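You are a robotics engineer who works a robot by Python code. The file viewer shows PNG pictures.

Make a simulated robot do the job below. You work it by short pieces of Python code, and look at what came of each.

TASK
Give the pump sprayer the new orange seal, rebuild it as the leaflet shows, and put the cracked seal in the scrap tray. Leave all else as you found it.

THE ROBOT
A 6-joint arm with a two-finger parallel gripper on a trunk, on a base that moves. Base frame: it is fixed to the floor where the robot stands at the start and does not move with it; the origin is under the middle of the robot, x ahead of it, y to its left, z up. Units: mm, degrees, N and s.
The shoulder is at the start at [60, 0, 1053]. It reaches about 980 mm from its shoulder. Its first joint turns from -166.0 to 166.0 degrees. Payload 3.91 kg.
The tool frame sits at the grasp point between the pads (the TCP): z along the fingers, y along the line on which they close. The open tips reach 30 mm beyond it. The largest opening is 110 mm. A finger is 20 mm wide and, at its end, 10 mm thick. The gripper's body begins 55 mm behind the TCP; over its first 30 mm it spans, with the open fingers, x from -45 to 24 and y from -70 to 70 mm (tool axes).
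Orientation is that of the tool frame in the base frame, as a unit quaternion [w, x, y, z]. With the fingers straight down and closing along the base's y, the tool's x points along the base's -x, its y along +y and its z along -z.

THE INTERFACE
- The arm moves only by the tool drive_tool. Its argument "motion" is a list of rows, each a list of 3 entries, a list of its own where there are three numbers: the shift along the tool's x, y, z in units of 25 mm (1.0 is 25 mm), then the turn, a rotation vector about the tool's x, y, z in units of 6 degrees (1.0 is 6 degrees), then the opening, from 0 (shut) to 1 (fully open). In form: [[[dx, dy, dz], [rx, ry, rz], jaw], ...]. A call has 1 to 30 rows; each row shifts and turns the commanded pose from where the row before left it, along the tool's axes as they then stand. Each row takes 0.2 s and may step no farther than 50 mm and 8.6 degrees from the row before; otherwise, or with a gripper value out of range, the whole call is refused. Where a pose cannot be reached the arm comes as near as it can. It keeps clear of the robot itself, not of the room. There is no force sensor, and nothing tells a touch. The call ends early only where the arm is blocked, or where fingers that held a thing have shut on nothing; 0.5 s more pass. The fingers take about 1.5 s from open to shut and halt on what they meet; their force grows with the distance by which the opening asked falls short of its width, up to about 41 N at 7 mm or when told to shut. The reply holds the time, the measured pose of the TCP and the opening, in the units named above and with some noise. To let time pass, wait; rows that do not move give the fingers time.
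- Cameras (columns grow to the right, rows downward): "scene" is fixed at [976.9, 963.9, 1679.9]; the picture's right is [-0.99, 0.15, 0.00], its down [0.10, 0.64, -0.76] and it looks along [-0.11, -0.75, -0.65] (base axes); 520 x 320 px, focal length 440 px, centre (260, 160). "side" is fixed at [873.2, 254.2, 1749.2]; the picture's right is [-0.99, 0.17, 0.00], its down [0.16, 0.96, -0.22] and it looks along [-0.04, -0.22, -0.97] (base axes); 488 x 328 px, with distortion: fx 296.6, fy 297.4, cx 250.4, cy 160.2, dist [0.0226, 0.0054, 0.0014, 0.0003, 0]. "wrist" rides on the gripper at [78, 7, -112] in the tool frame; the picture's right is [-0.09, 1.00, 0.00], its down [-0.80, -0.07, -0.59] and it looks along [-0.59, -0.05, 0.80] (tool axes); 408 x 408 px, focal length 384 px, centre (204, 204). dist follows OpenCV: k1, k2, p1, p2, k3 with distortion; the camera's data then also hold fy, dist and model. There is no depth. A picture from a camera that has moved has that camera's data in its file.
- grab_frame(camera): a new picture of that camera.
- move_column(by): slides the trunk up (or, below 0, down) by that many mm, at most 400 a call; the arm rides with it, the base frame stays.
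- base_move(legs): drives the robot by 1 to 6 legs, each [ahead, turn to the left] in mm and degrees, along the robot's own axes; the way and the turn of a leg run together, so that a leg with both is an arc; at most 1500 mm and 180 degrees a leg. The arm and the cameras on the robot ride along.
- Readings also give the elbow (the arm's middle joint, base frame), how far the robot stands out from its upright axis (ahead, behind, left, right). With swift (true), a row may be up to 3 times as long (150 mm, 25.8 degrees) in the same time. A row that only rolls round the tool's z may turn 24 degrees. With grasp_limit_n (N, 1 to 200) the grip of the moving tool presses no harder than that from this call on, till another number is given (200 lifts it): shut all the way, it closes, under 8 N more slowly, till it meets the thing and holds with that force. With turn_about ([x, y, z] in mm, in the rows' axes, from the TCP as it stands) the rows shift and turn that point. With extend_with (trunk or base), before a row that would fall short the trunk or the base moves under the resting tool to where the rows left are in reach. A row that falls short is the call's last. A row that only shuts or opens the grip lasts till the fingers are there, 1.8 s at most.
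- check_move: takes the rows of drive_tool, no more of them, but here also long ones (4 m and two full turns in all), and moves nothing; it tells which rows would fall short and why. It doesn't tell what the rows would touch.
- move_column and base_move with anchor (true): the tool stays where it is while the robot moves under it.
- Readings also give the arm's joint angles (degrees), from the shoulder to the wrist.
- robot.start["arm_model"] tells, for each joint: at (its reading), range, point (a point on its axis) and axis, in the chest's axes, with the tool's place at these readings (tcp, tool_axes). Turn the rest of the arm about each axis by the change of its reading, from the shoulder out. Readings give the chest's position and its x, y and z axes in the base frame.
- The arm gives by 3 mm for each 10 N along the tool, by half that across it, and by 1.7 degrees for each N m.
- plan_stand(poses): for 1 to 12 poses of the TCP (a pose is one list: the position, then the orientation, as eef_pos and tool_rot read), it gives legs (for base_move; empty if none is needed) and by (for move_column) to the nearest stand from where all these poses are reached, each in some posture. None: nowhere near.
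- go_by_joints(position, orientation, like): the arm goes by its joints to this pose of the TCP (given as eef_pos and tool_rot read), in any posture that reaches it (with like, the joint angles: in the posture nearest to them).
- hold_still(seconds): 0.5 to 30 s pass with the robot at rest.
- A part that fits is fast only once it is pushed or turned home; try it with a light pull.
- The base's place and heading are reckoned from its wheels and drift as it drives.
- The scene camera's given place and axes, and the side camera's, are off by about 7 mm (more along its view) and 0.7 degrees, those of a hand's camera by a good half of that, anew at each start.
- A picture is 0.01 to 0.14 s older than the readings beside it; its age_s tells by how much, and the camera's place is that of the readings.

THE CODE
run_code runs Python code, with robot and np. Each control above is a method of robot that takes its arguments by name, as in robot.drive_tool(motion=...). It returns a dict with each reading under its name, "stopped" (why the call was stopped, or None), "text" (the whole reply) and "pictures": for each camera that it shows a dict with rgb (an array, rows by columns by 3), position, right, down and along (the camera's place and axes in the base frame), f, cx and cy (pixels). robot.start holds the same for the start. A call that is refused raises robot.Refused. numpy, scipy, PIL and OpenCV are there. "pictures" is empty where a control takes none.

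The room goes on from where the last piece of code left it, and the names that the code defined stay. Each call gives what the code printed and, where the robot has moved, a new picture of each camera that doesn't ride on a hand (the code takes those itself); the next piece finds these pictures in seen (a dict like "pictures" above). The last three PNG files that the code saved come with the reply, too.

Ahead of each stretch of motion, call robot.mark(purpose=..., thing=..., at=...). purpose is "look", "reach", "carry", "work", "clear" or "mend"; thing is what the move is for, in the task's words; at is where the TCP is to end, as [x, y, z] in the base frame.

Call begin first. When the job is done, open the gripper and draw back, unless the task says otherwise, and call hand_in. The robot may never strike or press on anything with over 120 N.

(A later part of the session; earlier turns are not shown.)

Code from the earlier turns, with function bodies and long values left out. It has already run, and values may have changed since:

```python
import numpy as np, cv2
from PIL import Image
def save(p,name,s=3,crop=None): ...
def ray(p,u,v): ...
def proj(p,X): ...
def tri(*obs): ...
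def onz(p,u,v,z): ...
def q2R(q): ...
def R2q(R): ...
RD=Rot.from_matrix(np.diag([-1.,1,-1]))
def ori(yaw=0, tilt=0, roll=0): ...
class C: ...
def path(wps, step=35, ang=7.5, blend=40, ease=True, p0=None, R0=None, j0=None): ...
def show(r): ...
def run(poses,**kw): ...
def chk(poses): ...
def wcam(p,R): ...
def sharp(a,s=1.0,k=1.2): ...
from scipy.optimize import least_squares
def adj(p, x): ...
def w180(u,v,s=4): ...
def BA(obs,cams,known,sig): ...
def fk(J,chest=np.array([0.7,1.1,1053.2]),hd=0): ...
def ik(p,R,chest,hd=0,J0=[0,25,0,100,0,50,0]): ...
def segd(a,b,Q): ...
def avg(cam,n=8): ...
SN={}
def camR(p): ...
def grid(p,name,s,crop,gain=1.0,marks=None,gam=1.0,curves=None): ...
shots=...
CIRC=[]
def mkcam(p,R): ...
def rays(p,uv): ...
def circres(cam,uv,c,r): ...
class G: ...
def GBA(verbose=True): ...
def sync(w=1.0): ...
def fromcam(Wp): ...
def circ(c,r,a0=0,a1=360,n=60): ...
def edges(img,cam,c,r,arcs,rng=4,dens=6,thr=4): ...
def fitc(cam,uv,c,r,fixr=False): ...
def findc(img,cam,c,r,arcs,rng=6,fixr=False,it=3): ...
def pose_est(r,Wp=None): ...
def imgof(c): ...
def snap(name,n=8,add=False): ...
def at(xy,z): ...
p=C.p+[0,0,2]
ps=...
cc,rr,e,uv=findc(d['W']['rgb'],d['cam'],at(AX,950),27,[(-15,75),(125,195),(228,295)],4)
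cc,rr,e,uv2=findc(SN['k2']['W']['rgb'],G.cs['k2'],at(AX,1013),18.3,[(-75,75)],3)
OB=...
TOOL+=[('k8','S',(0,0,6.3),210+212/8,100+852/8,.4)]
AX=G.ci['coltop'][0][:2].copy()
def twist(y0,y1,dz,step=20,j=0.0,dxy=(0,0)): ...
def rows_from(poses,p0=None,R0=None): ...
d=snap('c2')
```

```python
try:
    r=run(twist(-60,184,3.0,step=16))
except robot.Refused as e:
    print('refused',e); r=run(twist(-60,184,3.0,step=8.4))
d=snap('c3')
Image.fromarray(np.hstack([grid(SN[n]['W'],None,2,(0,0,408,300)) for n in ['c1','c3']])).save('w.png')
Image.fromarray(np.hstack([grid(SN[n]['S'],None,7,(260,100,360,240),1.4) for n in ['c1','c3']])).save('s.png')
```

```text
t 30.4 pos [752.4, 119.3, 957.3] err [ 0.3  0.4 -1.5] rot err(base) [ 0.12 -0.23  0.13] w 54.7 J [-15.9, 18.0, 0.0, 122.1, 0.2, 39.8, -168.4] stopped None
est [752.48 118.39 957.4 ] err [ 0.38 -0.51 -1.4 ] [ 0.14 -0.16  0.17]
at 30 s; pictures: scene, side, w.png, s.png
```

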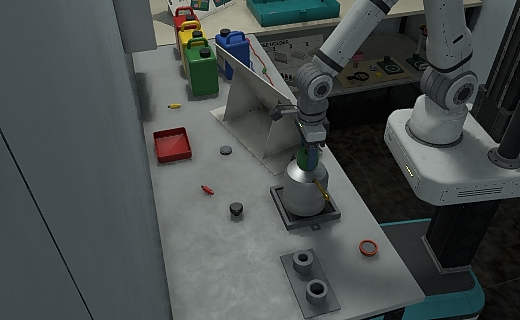

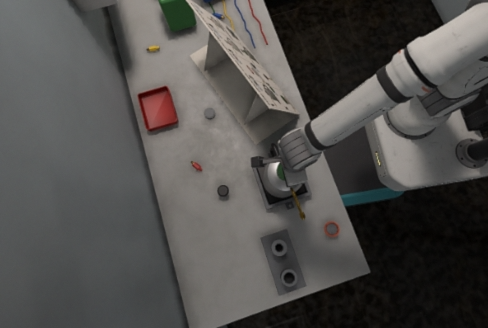

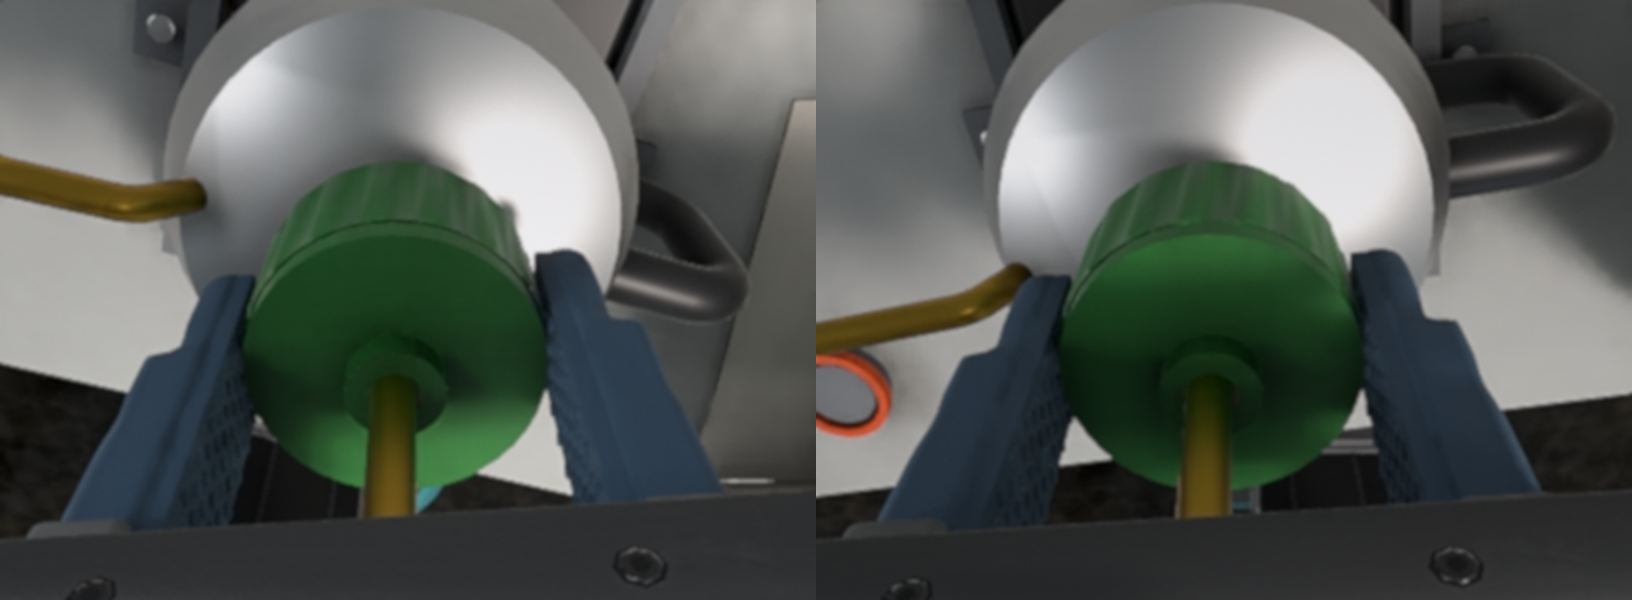

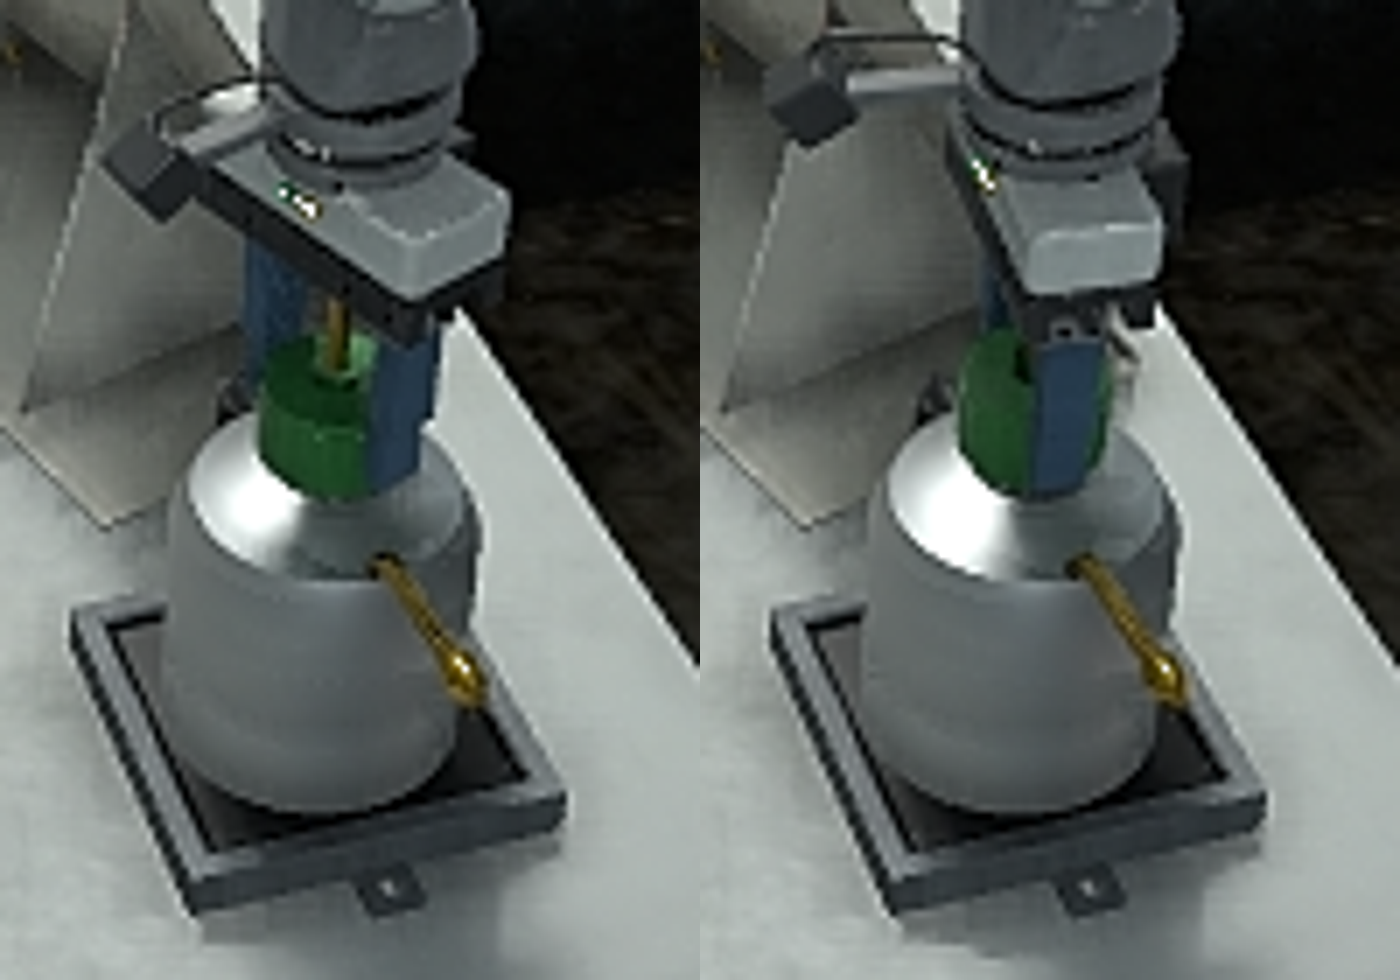

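```python
r=run(path([(C.p+[0,0,6],)],step=2,ease=False))
d=snap('c4')
for n in ['c0','c1','c2','c3','c4']:
    dd=SN[n]; yaw={'c0':-150,'c1':-150,'c2':-60}.get(n,184)
    cc,rr,e,uv=findc(dd['W']['rgb'],dd['cam'],at(AX,897),52,[(yaw+95,yaw+265)],5); print(n,cc.round(2),round(rr,2),round(e,2))
Image.fromarray(np.hstack([grid(SN[n]['W'],None,2,(0,0,408,300)) for n in ['c3','c4']])).save('w.png')
Image.fromarray(np.hstack([grid(SN['c4']['S'],None,7,(260,100,360,240),1.4),grid(128+3*(SN['c4']['S']['rgb']-SN['c3']['S']['rgb']),None,7,(260,100,360,240))])).save('s.png')
```

```text
t 31.2 pos [753.4, 117.9, 961.4] err [ 1.3 -1.  -3.4] rot err(base) [ 0.34  0.01 -0.1 ] w 54.7 J [-15.7, 17.6, 0.0, 121.9, 0.3, 40.4, -168.5] stopped None
est [753.22 117.03 961.42] err [ 1.12 -1.87 -3.38] [ 0.26 -0.04 -0.04]
c0 [752.84 119.04 897.  ] 50.44 0.32
c1 [753.3  118.38 897.  ] 50.37 0.43
c2 [752.3  116.99 897.  ] 52.57 1.24
c3 [752.44 118.34 897.  ] 50.74 0.13
c4 [751.27 117.28 897.  ] 51.96 0.16
at 31 s; pictures: scene, side, w.png, s.png
```

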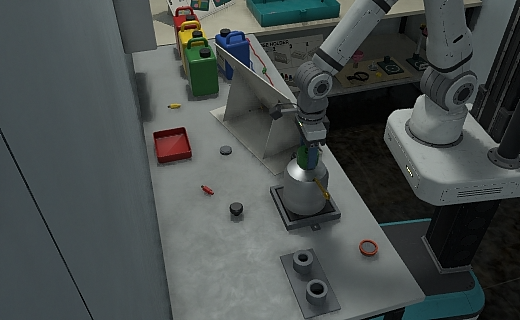

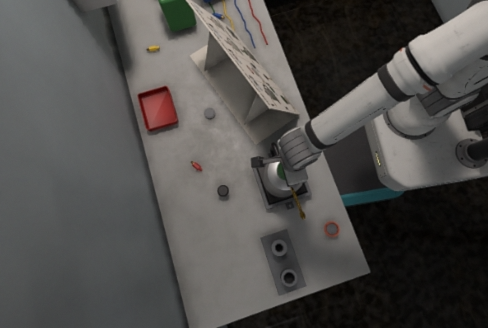

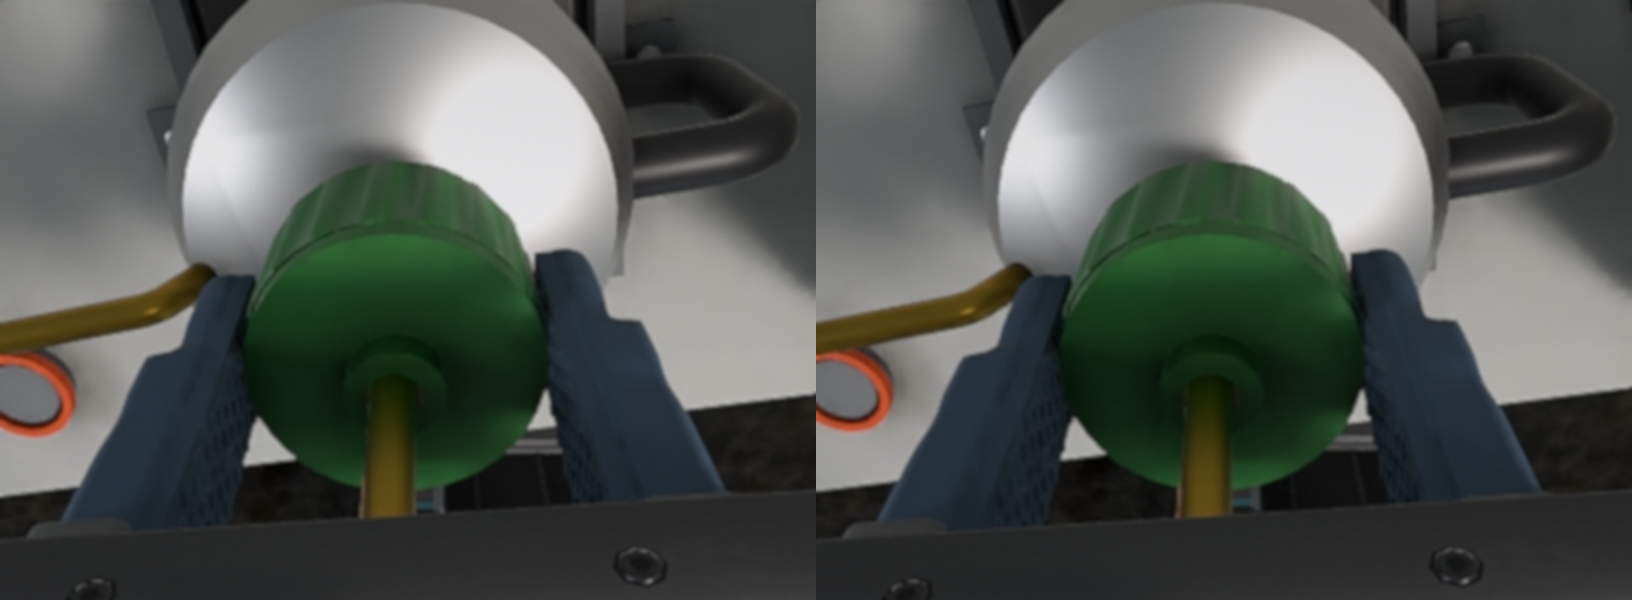

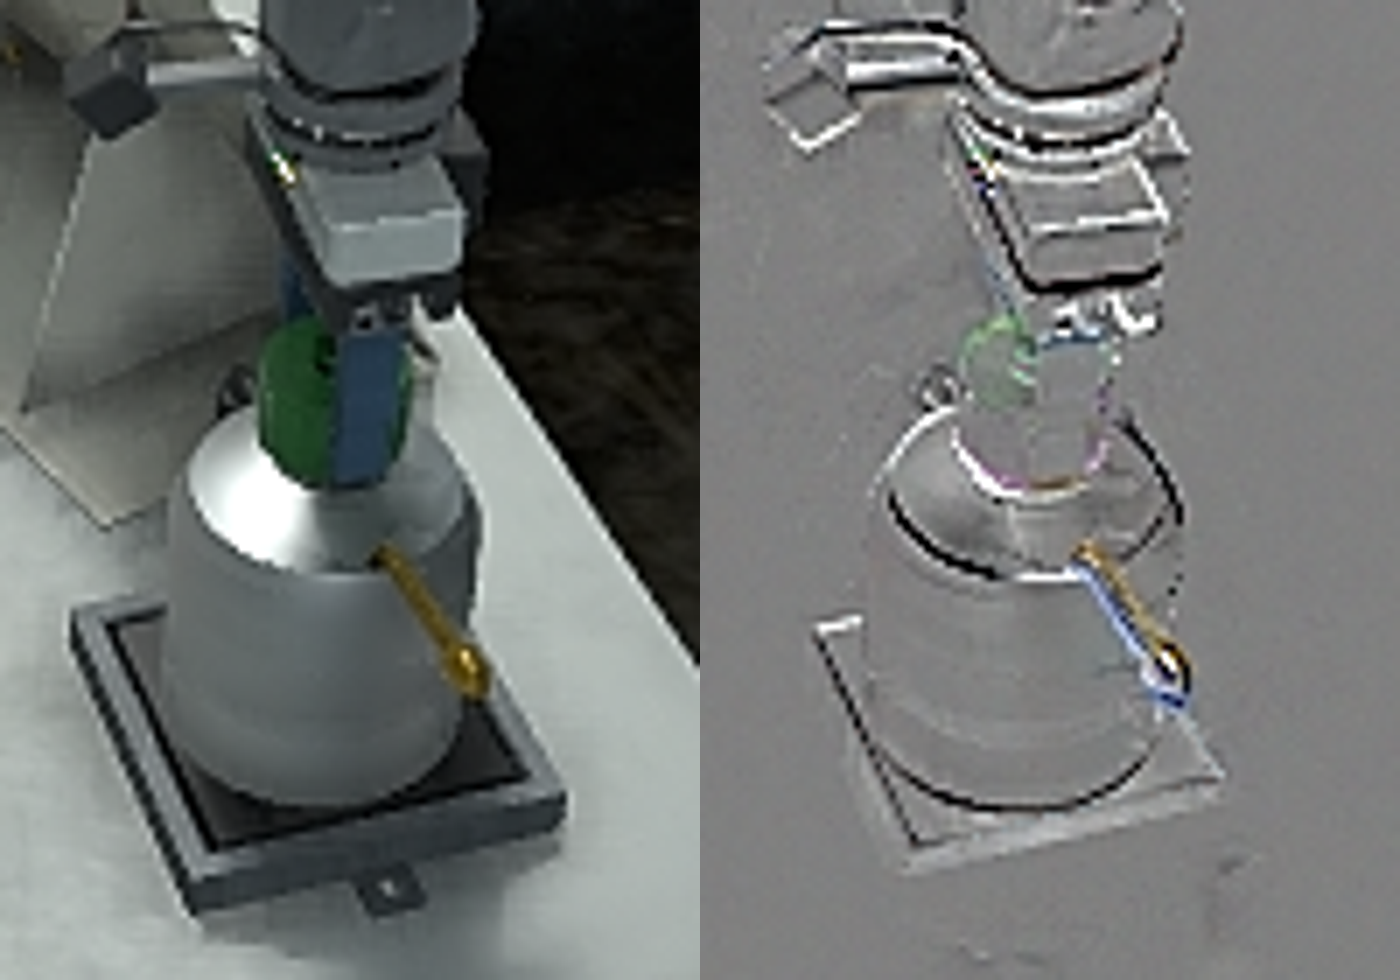

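```python
ps=path([(C.p+[0,0.4,-6.2],)],step=2.1,ease=False); ps.append((ps[-1][0],ps[-1][1],0.64))
r=run(ps)
d=snap('c5',add=True)
cc,rr,e,uv=findc(d['W']['rgb'],d['cam'],at(AX,897),51,[(184+95,184+265)],5); print(cc.round(2),round(rr,2),round(e,2))
r=run(twist(184,-150,0,step=23,j=0.64))
d=snap('c6',add=True)
cc,rr,e,uv=findc(d['W']['rgb'],d['cam'],at(AX,897),51,[(-150+95,-150+265)],5); print(cc.round(2),round(rr,2),round(e,2))
cc,rr,e,uv=findc(d['W']['rgb'],d['cam'],at(AX,954.2),27,[(-15,75),(125,195),(228,295)],4); print(cc,rr,e)
Image.fromarray(np.hstack([grid(SN[n]['W'],None,2,(0,0,408,300)) for n in ['c5','c6']])).save('w.png')
Image.fromarray(np.hstack([grid(d['S'],None,7,(260,100,360,240),1.4),grid(128+3*(d['S']['rgb']-SN['c0']['S']['rgb']),None,7,(260,100,360,240))])).save('s.png')
```

```text
t 32.5 pos [751.9, 120.1, 958.7] err [-0.2  0.8  0.1] rot err(base) [ 0.35 -0.1  -0.1 ] w 71.0 J [-16.0, 17.9, 0.0, 122.0, 0.2, 39.9, -168.1] stopped None
est [751.91 119.06 958.66] err [-0.19 -0.24  0.06] [ 0.22 -0.21 -0.08]
[752.42 119.17 897.  ] 50.8 0.12
t 36.0 pos [752.8, 119.4, 958.0] err [ 0.7  0.1 -0.6] rot err(base) [ 0.19  0.17 -0.34] w 71.0 J [-15.8, 18.1, 0.0, 121.8, 0.3, 40.2, 166.0] stopped None
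est [753.24 118.28 957.56] err [ 1.14 -1.02 -1.04] [ 0.18  0.16 -0.38]
[753.32 119.82 897.  ] 50.52 0.15
[753.23557668 119.82293689 954.2       ] 26.566672931154002 0.5863934191504758
at 36 s; pictures: scene, side, w.png, s.png
```

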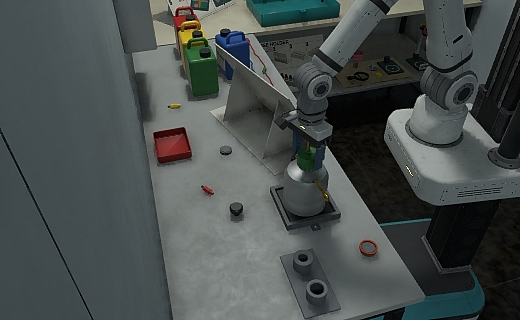

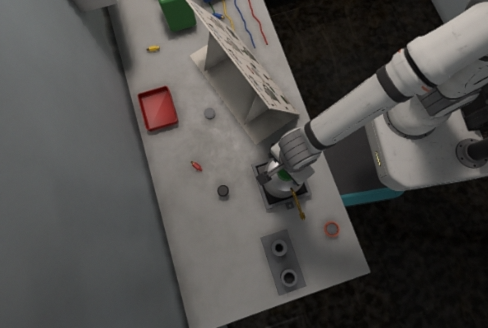

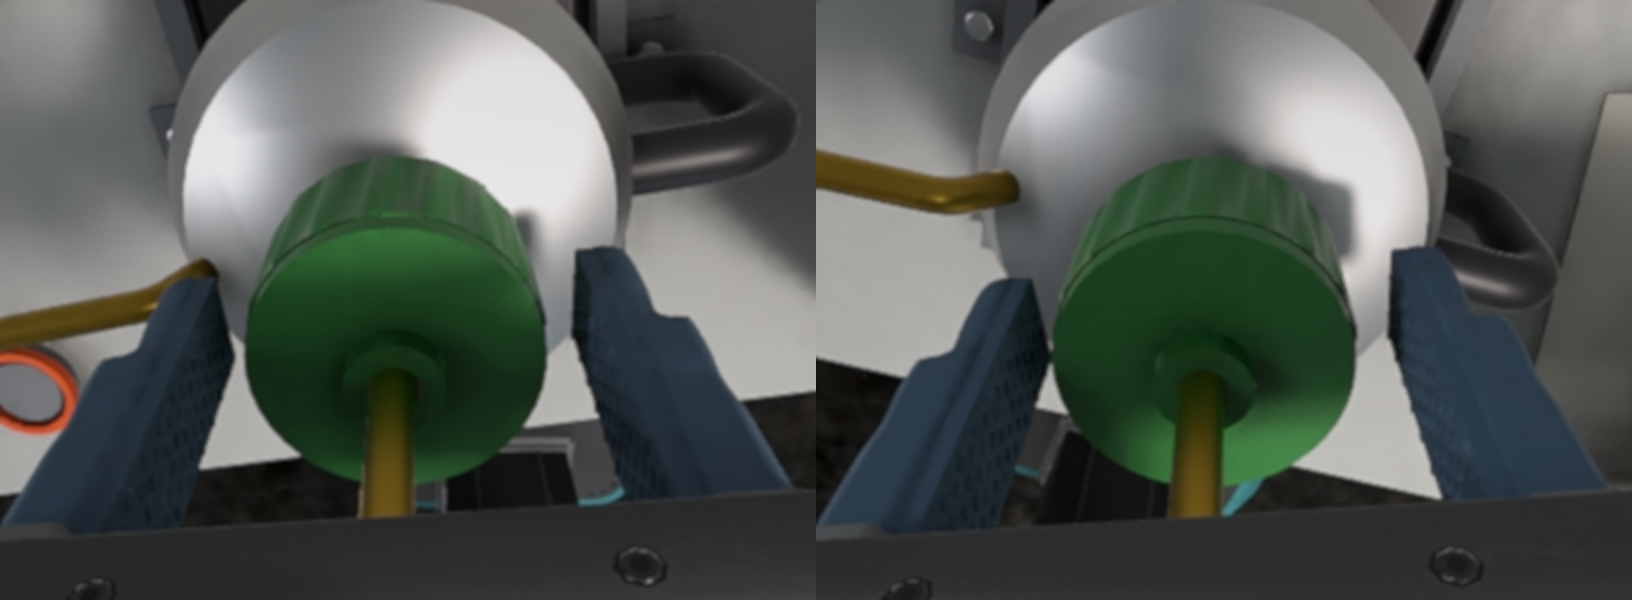

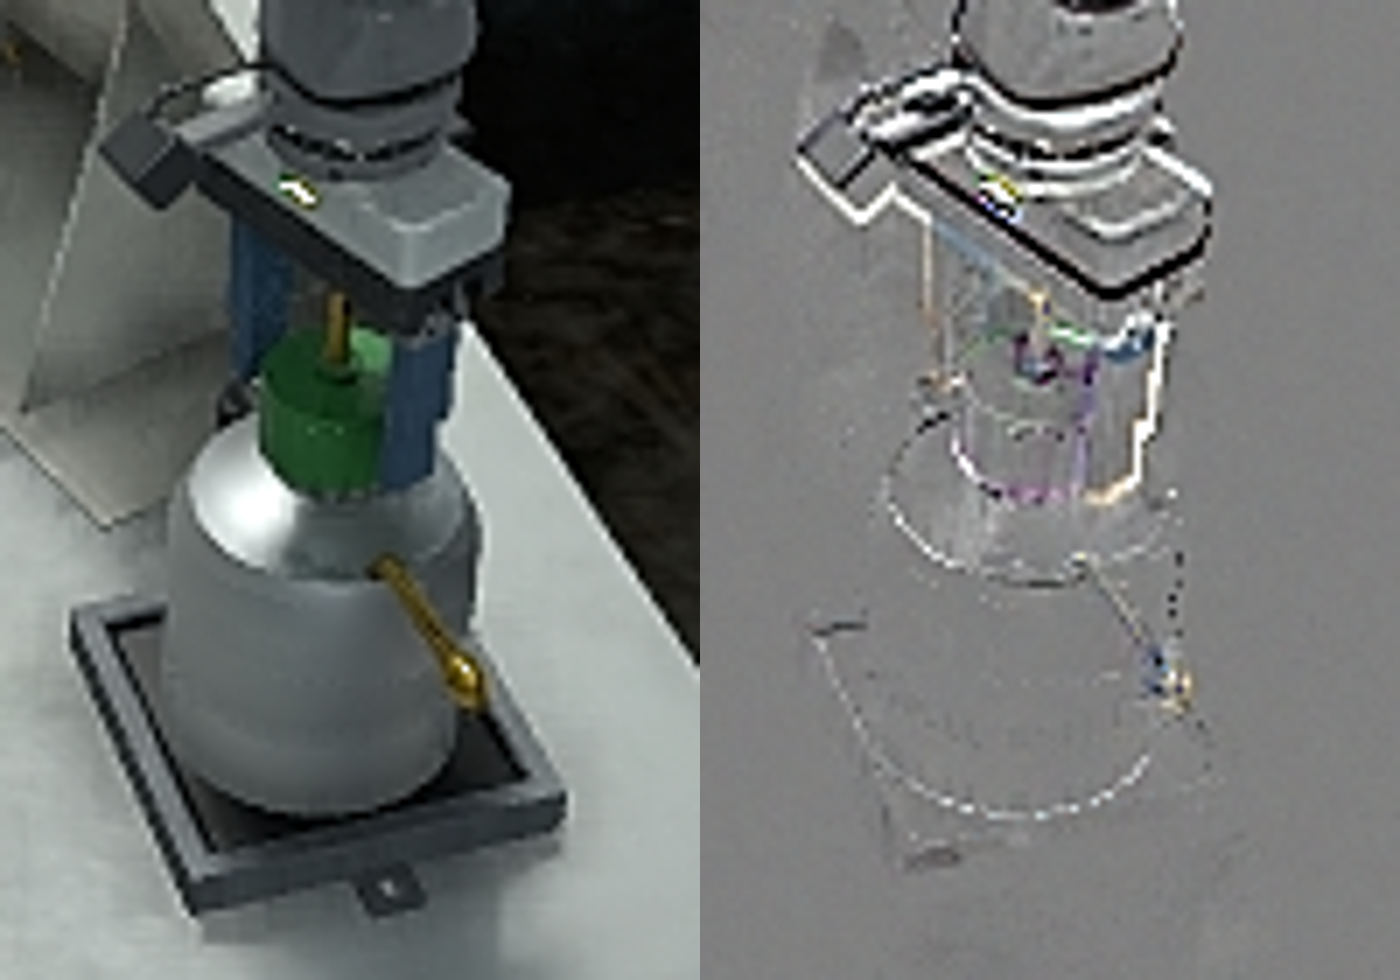

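```python
p=C.p+[-0.3,0.5,0]
ps=[(p,C.R,0.58),(p,C.R,0.0)]
p0=C.p; C.p=p; ps+=twist(-150,60,4.0,step=15); C.p=p0
r=run(ps)
d=snap('c7')
def toolcam(): return mkcam(RD.apply(G.he[0]),RD*G.he[1])   # TCP at origin, fingers down, yaw 0
for n in ['c1','c3','c4','c5','c6','c7']:
    dd=SN[n]
    cc,rr,e,uv=findc(dd['W']['rgb'],toolcam(),[0,0,-62],51.5,[(100,260)],5); 
    c2,r2,e2,uv=findc(dd['W']['rgb'],toolcam(),[0,0,-3.5],27,[(20,80),(-80,-20)],5); print(n,cc.round(2),round(rr,2),round(e,2),c2.round(2),round(r2,2),round(e2,2),(cc-c2).round(2))
Image.fromarray(np.hstack([grid(SN[n]['W'],None,2,(0,0,408,300)) for n in ['c6','c7']])).save('w.png')
Image.fromarray(np.hstack([grid(d['S'],None,7,(260,100,360,240),1.4),grid(128+3*(d['S']['rgb']-SN['c6']['S']['rgb']),None,7,(260,100,360,240))])).save('s.png')
```

```text
t 40.0 pos [751.8, 120.2, 960.9] err [-0.   0.4 -1.7] rot err(base) [-0.04 -0.16  0.  ] w 54.6 J [-16.1, 17.6, 0.0, 121.9, 0.0, 40.4, -43.9] stopped None
est [751.15 119.96 961.01] err [-0.65  0.16 -1.59] [-0.03 -0.06  0.  ]
c1 [  2.59  -0.16 -62.  ] 52.3 0.5 [ 0.69 -0.09 -3.5 ] 26.46 0.35 [  1.9   -0.07 -58.5 ]
c3 [  0.9   0.1 -62. ] 51.2 0.13 [ 1.12  0.07 -3.5 ] 26.16 0.89 [-2.20e-01  3.00e-02 -5.85e+01]
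c4 [ 9.2e-01  6.0e-02 -6.2e+01] 51.22 0.15 [ 0.99  0.04 -3.5 ] 26.23 0.75 [-7.00e-02  2.00e-02 -5.85e+01]
c5 [ -0.15   0.16 -62.  ] 50.88 0.11 [-0.29  0.11 -3.5 ] 25.94 0.34 [ 1.40e-01  5.00e-02 -5.85e+01]
c6 [ -0.3   -1.13 -62.  ] 50.91 0.34 [-0.26 -1.27 -3.5 ] 26.32 0.67 [-4.00e-02  1.40e-01 -5.85e+01]
c7 [ -2.39   0.2  -62.  ] 50.01 0.43 [-2.44  0.32 -3.5 ] 26.68 0.4 [ 5.00e-02 -1.30e-01 -5.85e+01]
at 40 s; pictures: scene, side, w.png, s.png
```

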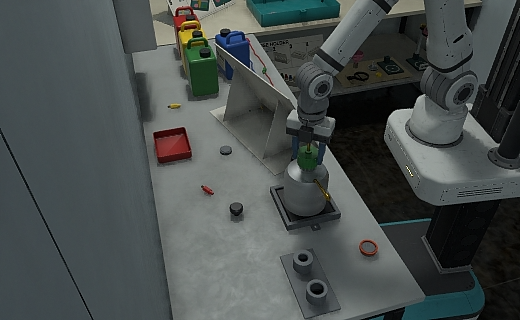

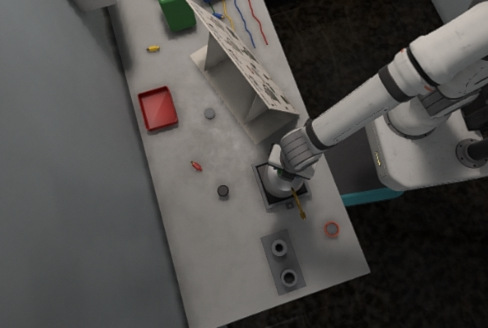

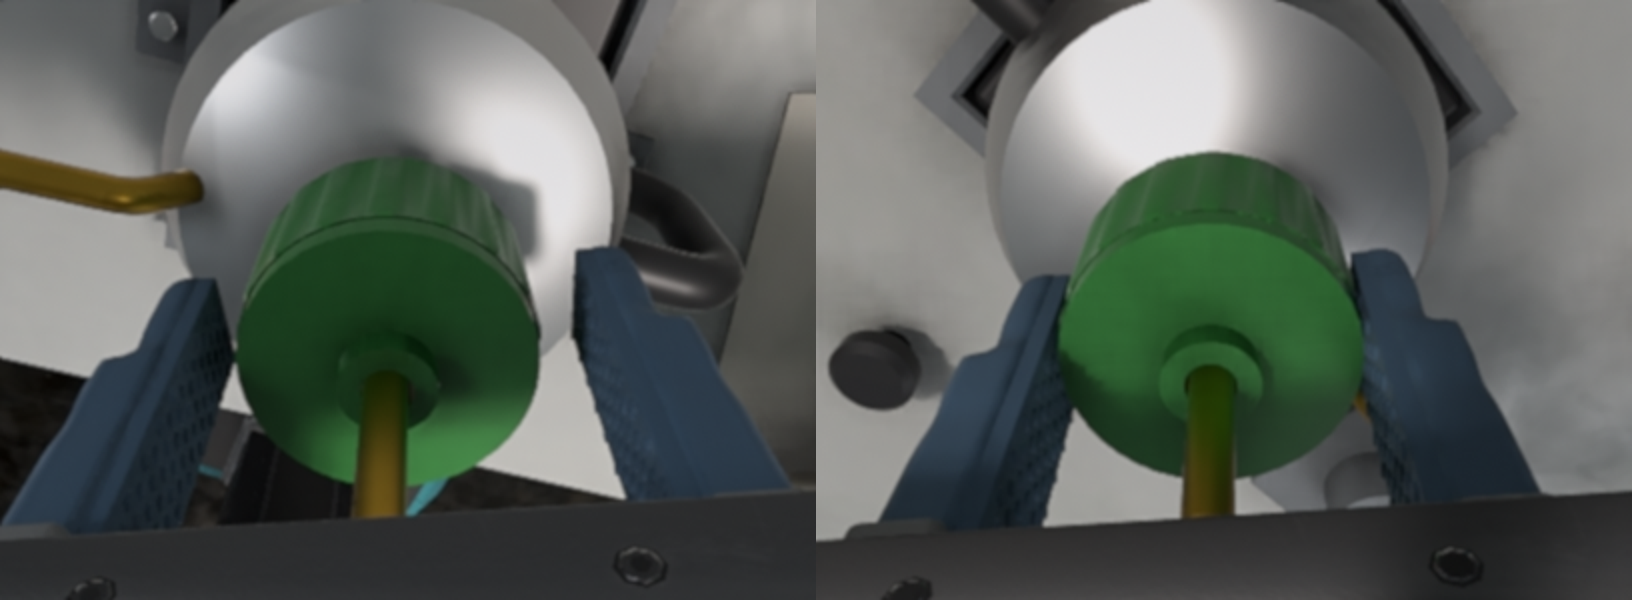

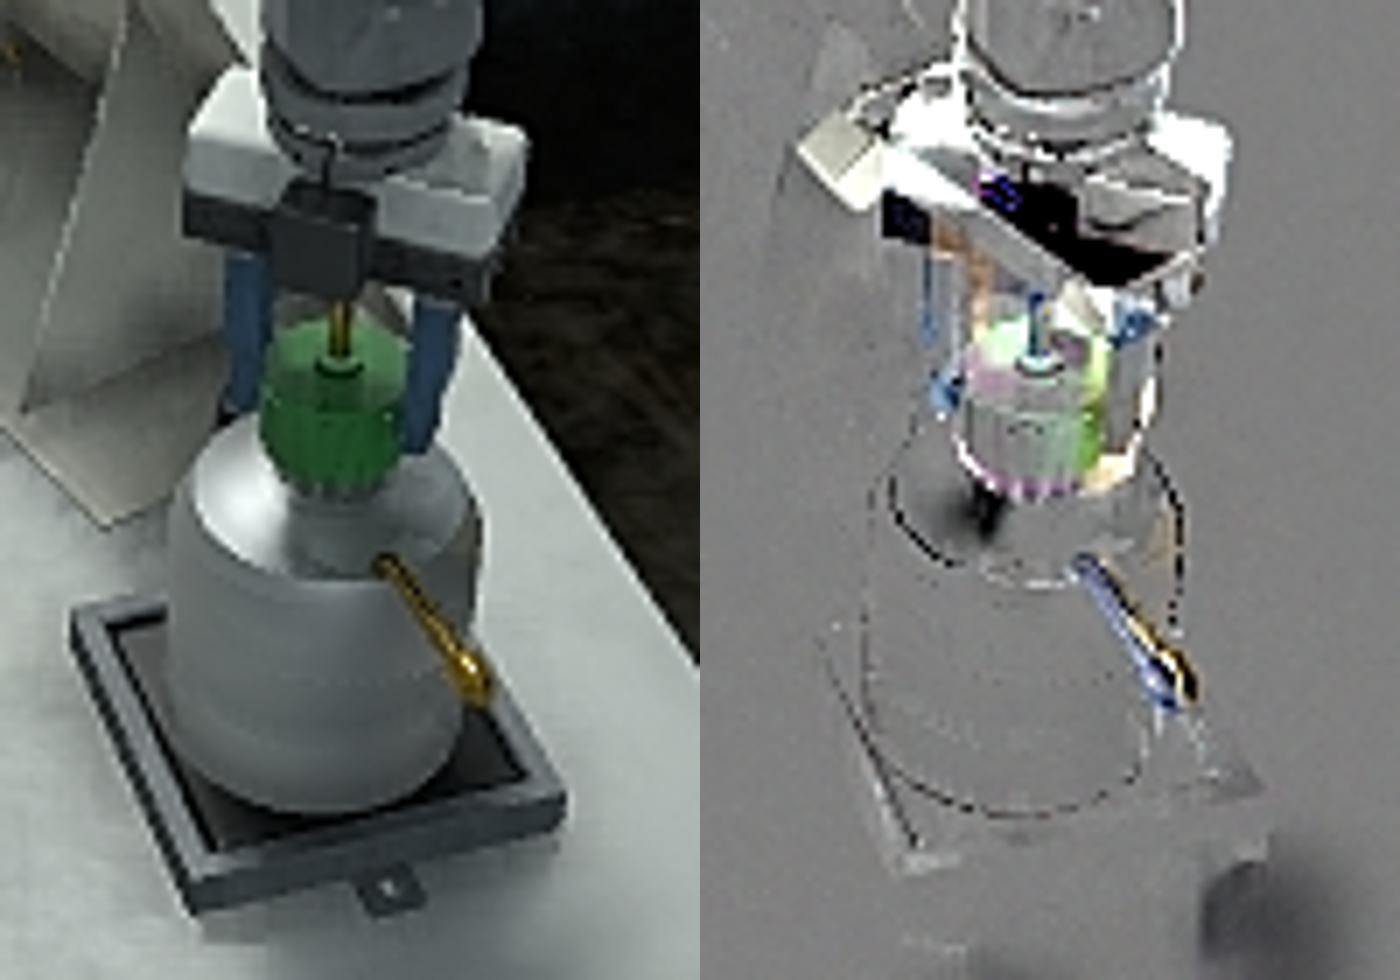

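```python
r=run(twist(60,105,3.5,step=12,dxy=(0.5,-0.4)))
d=snap('c8')
for n in ['c7','c8']:
    dd=SN[n]
    cc,rr,e,uv=findc(dd['W']['rgb'],toolcam(),[0,0,-67],51.5,[(95,150),(210,265)],5); 
    c2,r2,e2,uv=findc(dd['W']['rgb'],toolcam(),[-2,0,-3.5],27,[(20,80),(-80,-20)],5); print(n,cc.round(2),round(rr,2),round(e,2),c2.round(2),round(r2,2),round(e2,2))
Image.fromarray(np.hstack([grid(SN[n]['W'],None,2,(0,0,408,300)) for n in ['c7','c8']])).save('w.png')
Image.fromarray(np.hstack([grid(d['S'],None,7,(260,100,360,240),1.4),grid(128+3*(d['S']['rgb']-SN['c6']['S']['rgb']),None,7,(260,100,360,240))])).save('s.png')
```

```text
t 41.3 pos [753.5, 119.4, 963.5] err [ 1.2  0.  -2.6] rot err(base) [ 0.12  0.34 -0.21] w 54.6 J [-15.9, 17.7, 0.0, 121.3, 0.3, 41.3, -89.1] stopped None
est [752.87 119.09 962.93] err [ 0.57 -0.31 -3.17] [ 0.14  0.3  -0.15]
c7 [-3.9e-01 -2.0e-02 -6.7e+01] 51.36 0.12 [-2.48  0.32 -3.5 ] 26.71 0.63
c8 [-3.8e-01  4.0e-02 -6.7e+01] 51.32 0.07 [-2.15 -0.01 -3.5 ] 26.56 0.65
at 41 s; pictures: scene, side, w.png, s.png
```

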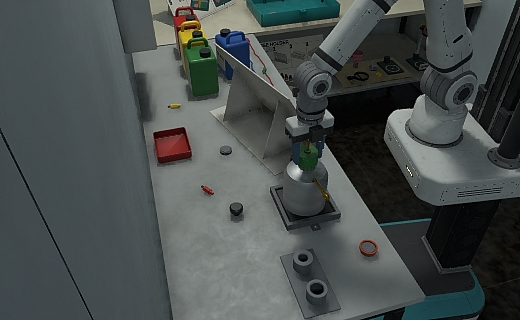

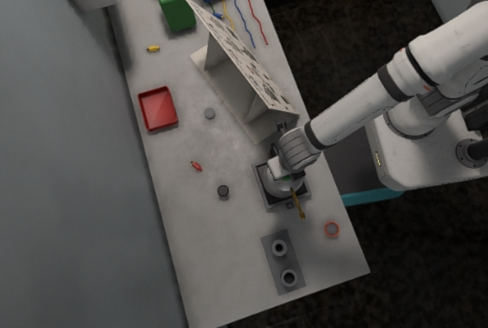

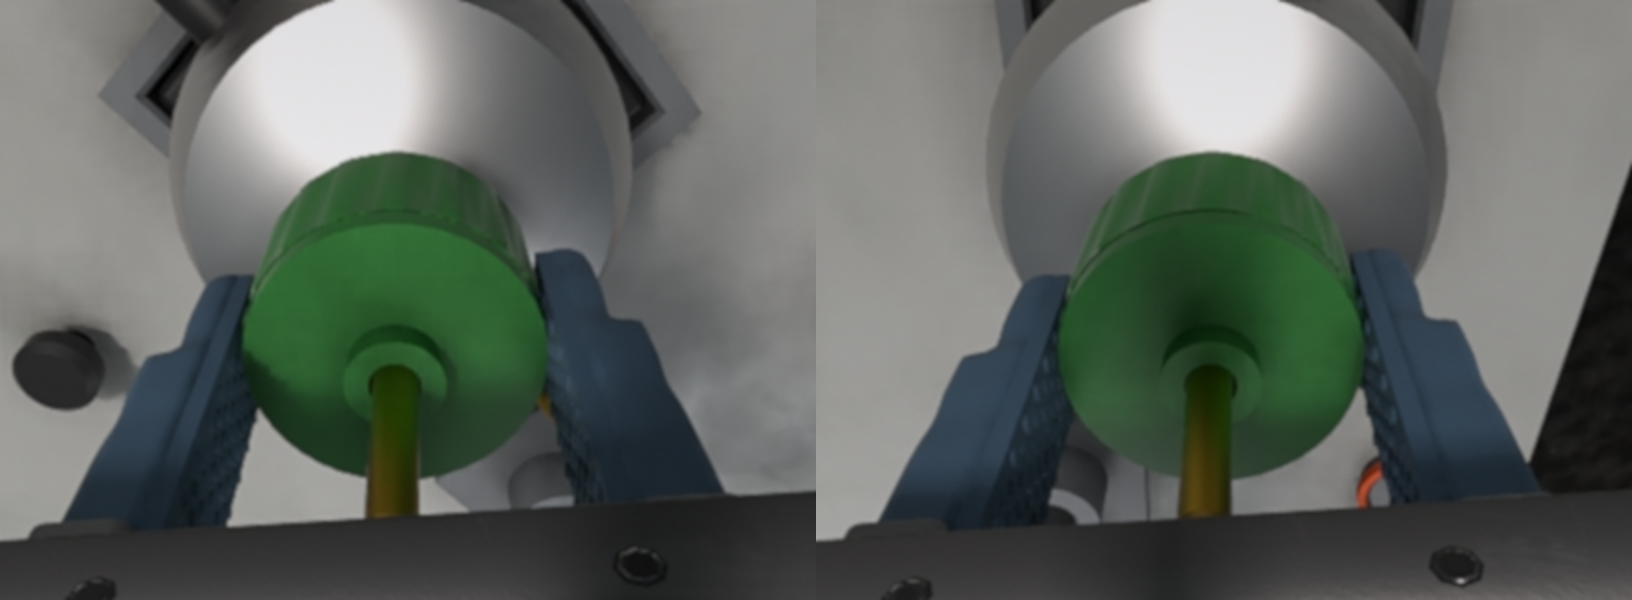

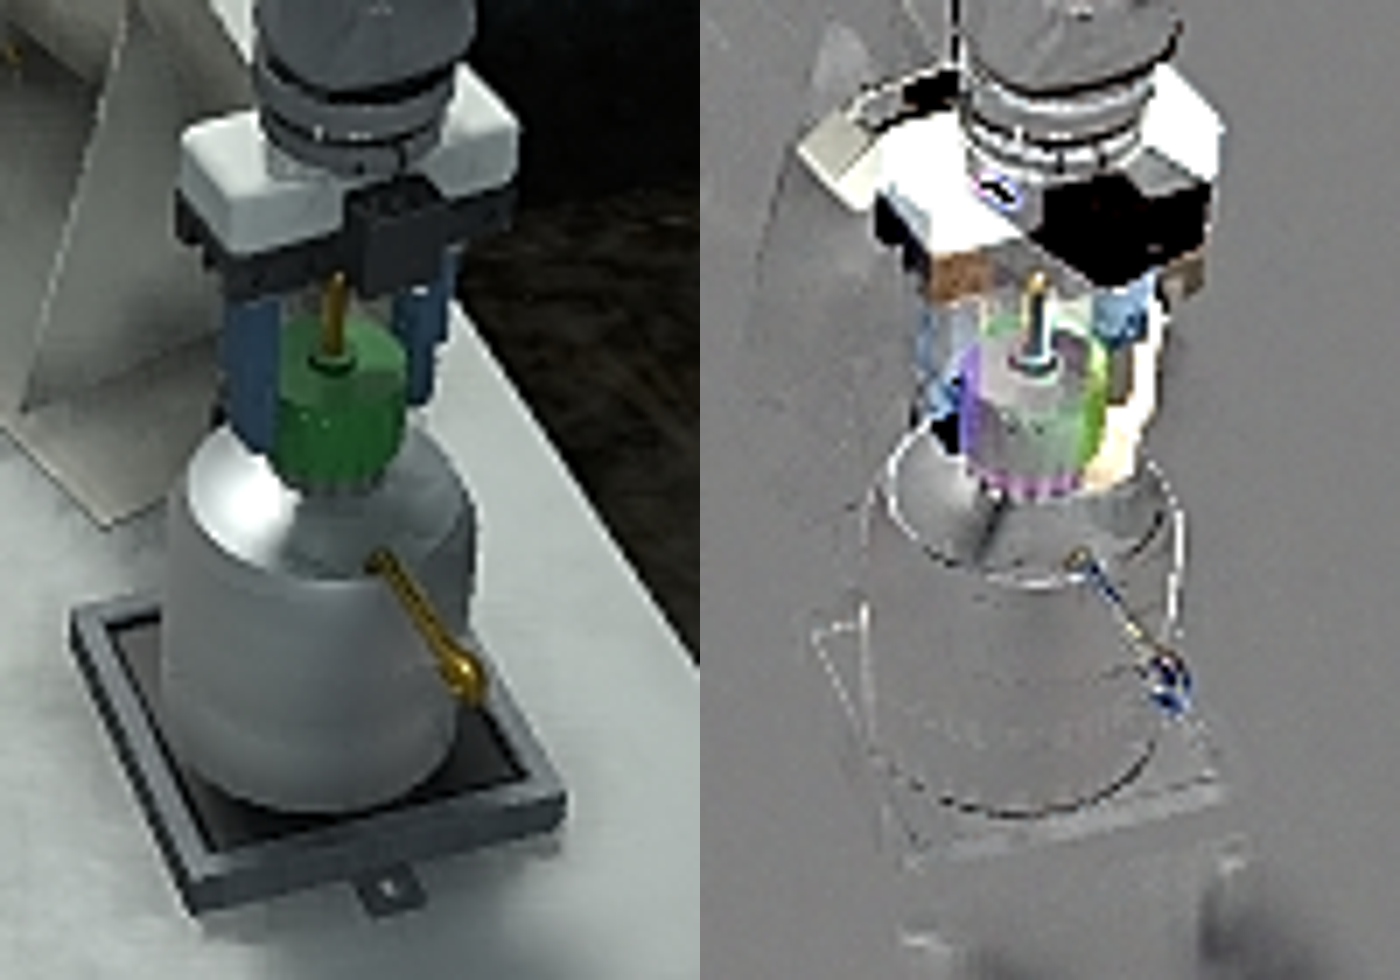

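```python
def fit3(img,cam,c,r,arcs,rng=4,dens=3):
    c=np.array(c,float)
    for k in range(4):
        uv=edges(img,cam,c,r,arcs,rng if k==0 else 1.8,dens=dens)
        s=least_squares(lambda x:circres(cam,uv,x,r),c,loss='cauchy',f_scale=.25); c=s.x
    return c,np.median(abs(s.fun)),uv
tc=toolcam(); ims=[]
for n,z,x in [('c0',-58,.5),('c1',-58,.5),('c2',-59,.5),('c3',-62,.5),('c4',-62,.5),('c5',-63,-.3),('c6',-63,-.3),('c7',-67,-2),('c8',-67,-2)]:
    img=SN[n]['W']['rgb']
    a,e,uv=fit3(img,tc,[0,-1.1*(n=='c6'),z],51.3,[(100,150),(210,260)],3)
    b,e2,uv2=fit3(img,tc,[x,-1.1*(n=='c6'),-3.5],26.9,[(15,62),(-62,-15),(150,210)],2.5)
    print(n,a.round(2),round(e,2),b.round(2),round(e2,2),(a-b).round(2),'tcp z',SN[n]['mp'][2].round(1))
    if n in('c3','c7','c8'): ims.append(grid(SN[n]['W'],None,3,(110,60,290,260),1.5,curves=[uv2]))
Image.fromarray(np.hstack(ims)).save('w.png')
Image.fromarray(np.hstack([grid(SN[n]['S'],None,12,(290,135,325,185),1.6) for n in ['c0','c6','c7','c8']])).save('s.png')
```

```text
c0 [  1.01   0.09 -58.37] 0.16 [ 0.73 -0.12 -3.51] 0.17 [  0.28   0.21 -54.87] tcp z 952.8
c1 [ 1.120e+00  3.000e-02 -5.921e+01] 0.1 [ 0.77 -0.16 -4.23] 0.17 [  0.36   0.19 -54.98] tcp z 953.2
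c2 [ 1.230e+00  1.000e-02 -6.064e+01] 0.08 [ 0.75 -0.18 -4.28] 0.1 [  0.48   0.19 -56.36] tcp z 954.3
c3 [  1.03   0.07 -62.31] 0.09 [ 0.43  0.05 -3.73] 0.13 [ 6.000e-01  2.000e-02 -5.858e+01] tcp z 957.4
c4 [ 1.000e+00  4.000e-02 -6.233e+01] 0.07 [ 0.42  0.05 -3.71] 0.14 [ 5.800e-01 -1.000e-02 -5.862e+01] tcp z 961.4
c5 [  0.44   0.09 -63.33] 0.09 [-0.15 -0.02 -4.86] 0.14 [  0.58   0.11 -58.47] tcp z 958.7
c6 [  0.24  -1.21 -63.24] 0.13 [ 0.17 -1.49 -4.83] 0.14 [  0.07   0.28 -58.41] tcp z 957.6
c7 [-4.800e-01 -1.000e-02 -6.668e+01] 0.13 [-0.46  0.05 -5.88] 0.09 [-2.000e-02 -7.000e-02 -6.081e+01] tcp z 961.0
c8 [-4.200e-01  2.000e-02 -6.701e+01] 0.07 [-4.65  0.34 -1.36] 0.37 [  4.23  -0.33 -65.65] tcp z 962.9
at 41 s; pictures: w.png, s.png
```

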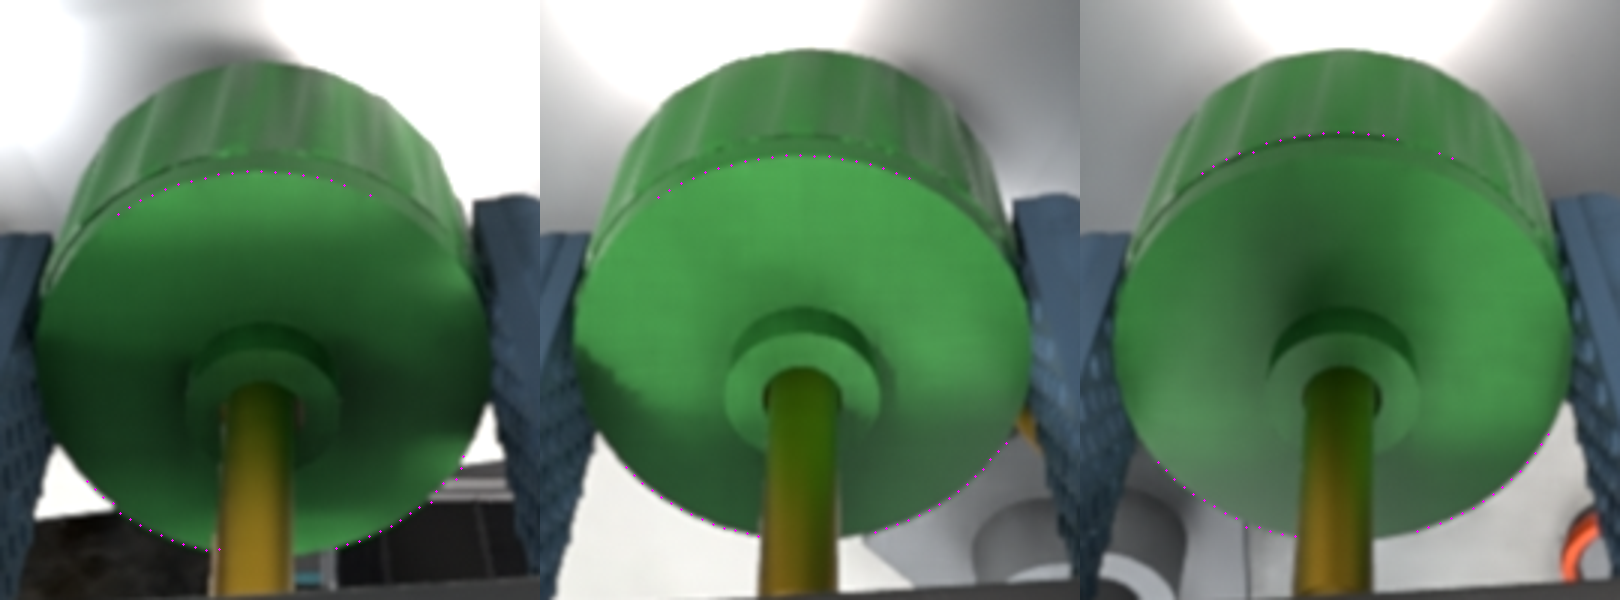

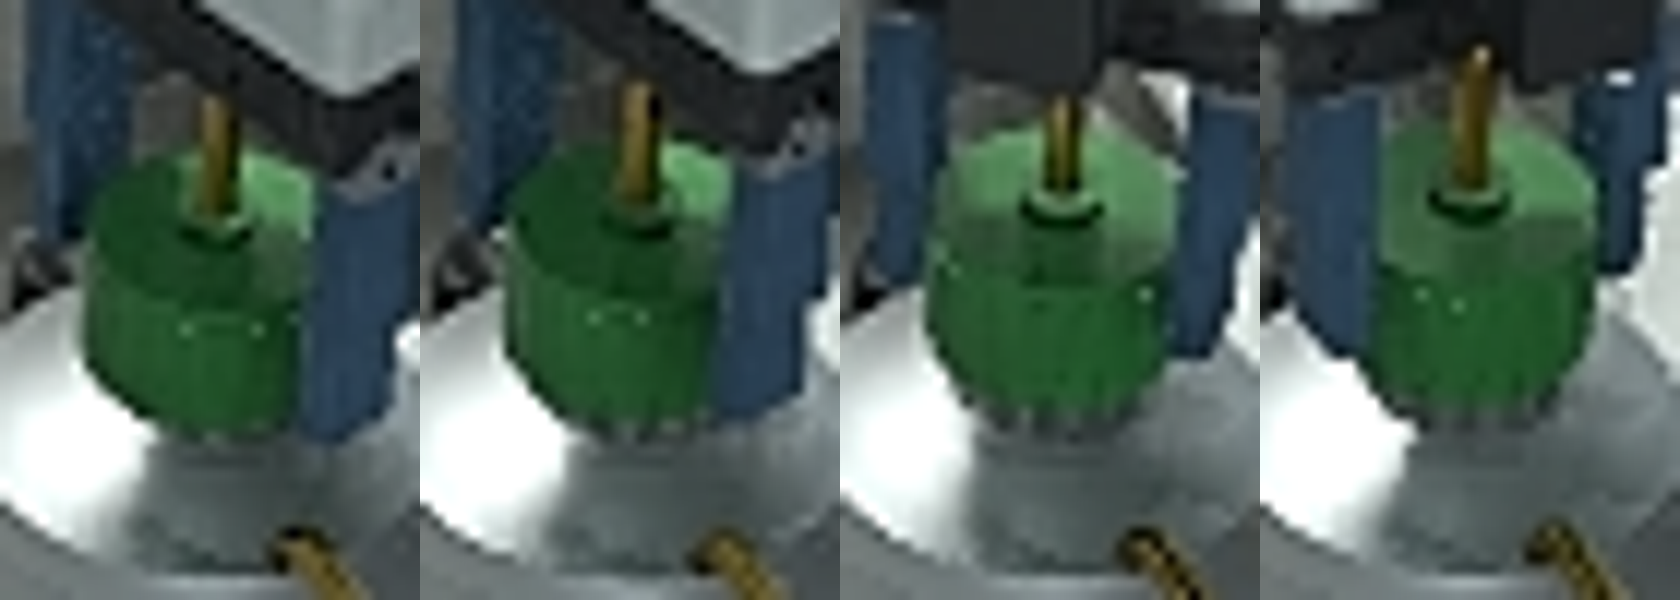

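```python
r=run(twist(105,186,-0.6,step=14))
d=snap('c9')
def colrel(n,z=-68):
    img=SN[n]['W']['rgb']
    a,e,uv=fit3(img,tc,[0,0,z],51.3,[(100,150),(210,260)],3)
    b,e2,uv2=fit3(img,tc,[-.4,0,-5.8],26.9,[(15,62),(-62,-15),(150,210)],2)
    print(n,a.round(2),round(e,2),b.round(2),round(e2,2),(a-b).round(2),'tcp z',SN[n]['mp'][2].round(1))
colrel('c9')
Image.fromarray(np.hstack([grid(d['S'],None,7,(260,100,360,240),1.4),grid(128+3*(d['S']['rgb']-SN['c6']['S']['rgb']),None,7,(260,100,360,240))])).save('s.png')
```

```text
t 43.0 pos [752.3, 118.4, 961.9] err [-0.  -1.  -3.6] rot err(base) [ 0.21  0.36 -0.16] w 54.6 J [-15.8, 17.5, 0.0, 121.6, 0.4, 41.0, -170.4] stopped None
est [752.49 118.1  962.57] err [ 0.19 -1.3  -2.93] [ 0.22  0.25 -0.1 ]
c9 [-5.400e-01  3.000e-02 -6.694e+01] 0.06 [-0.86  0.02 -4.98] 0.14 [  0.32   0.   -61.95] tcp z 962.6
at 43 s; pictures: scene, side, s.png
```

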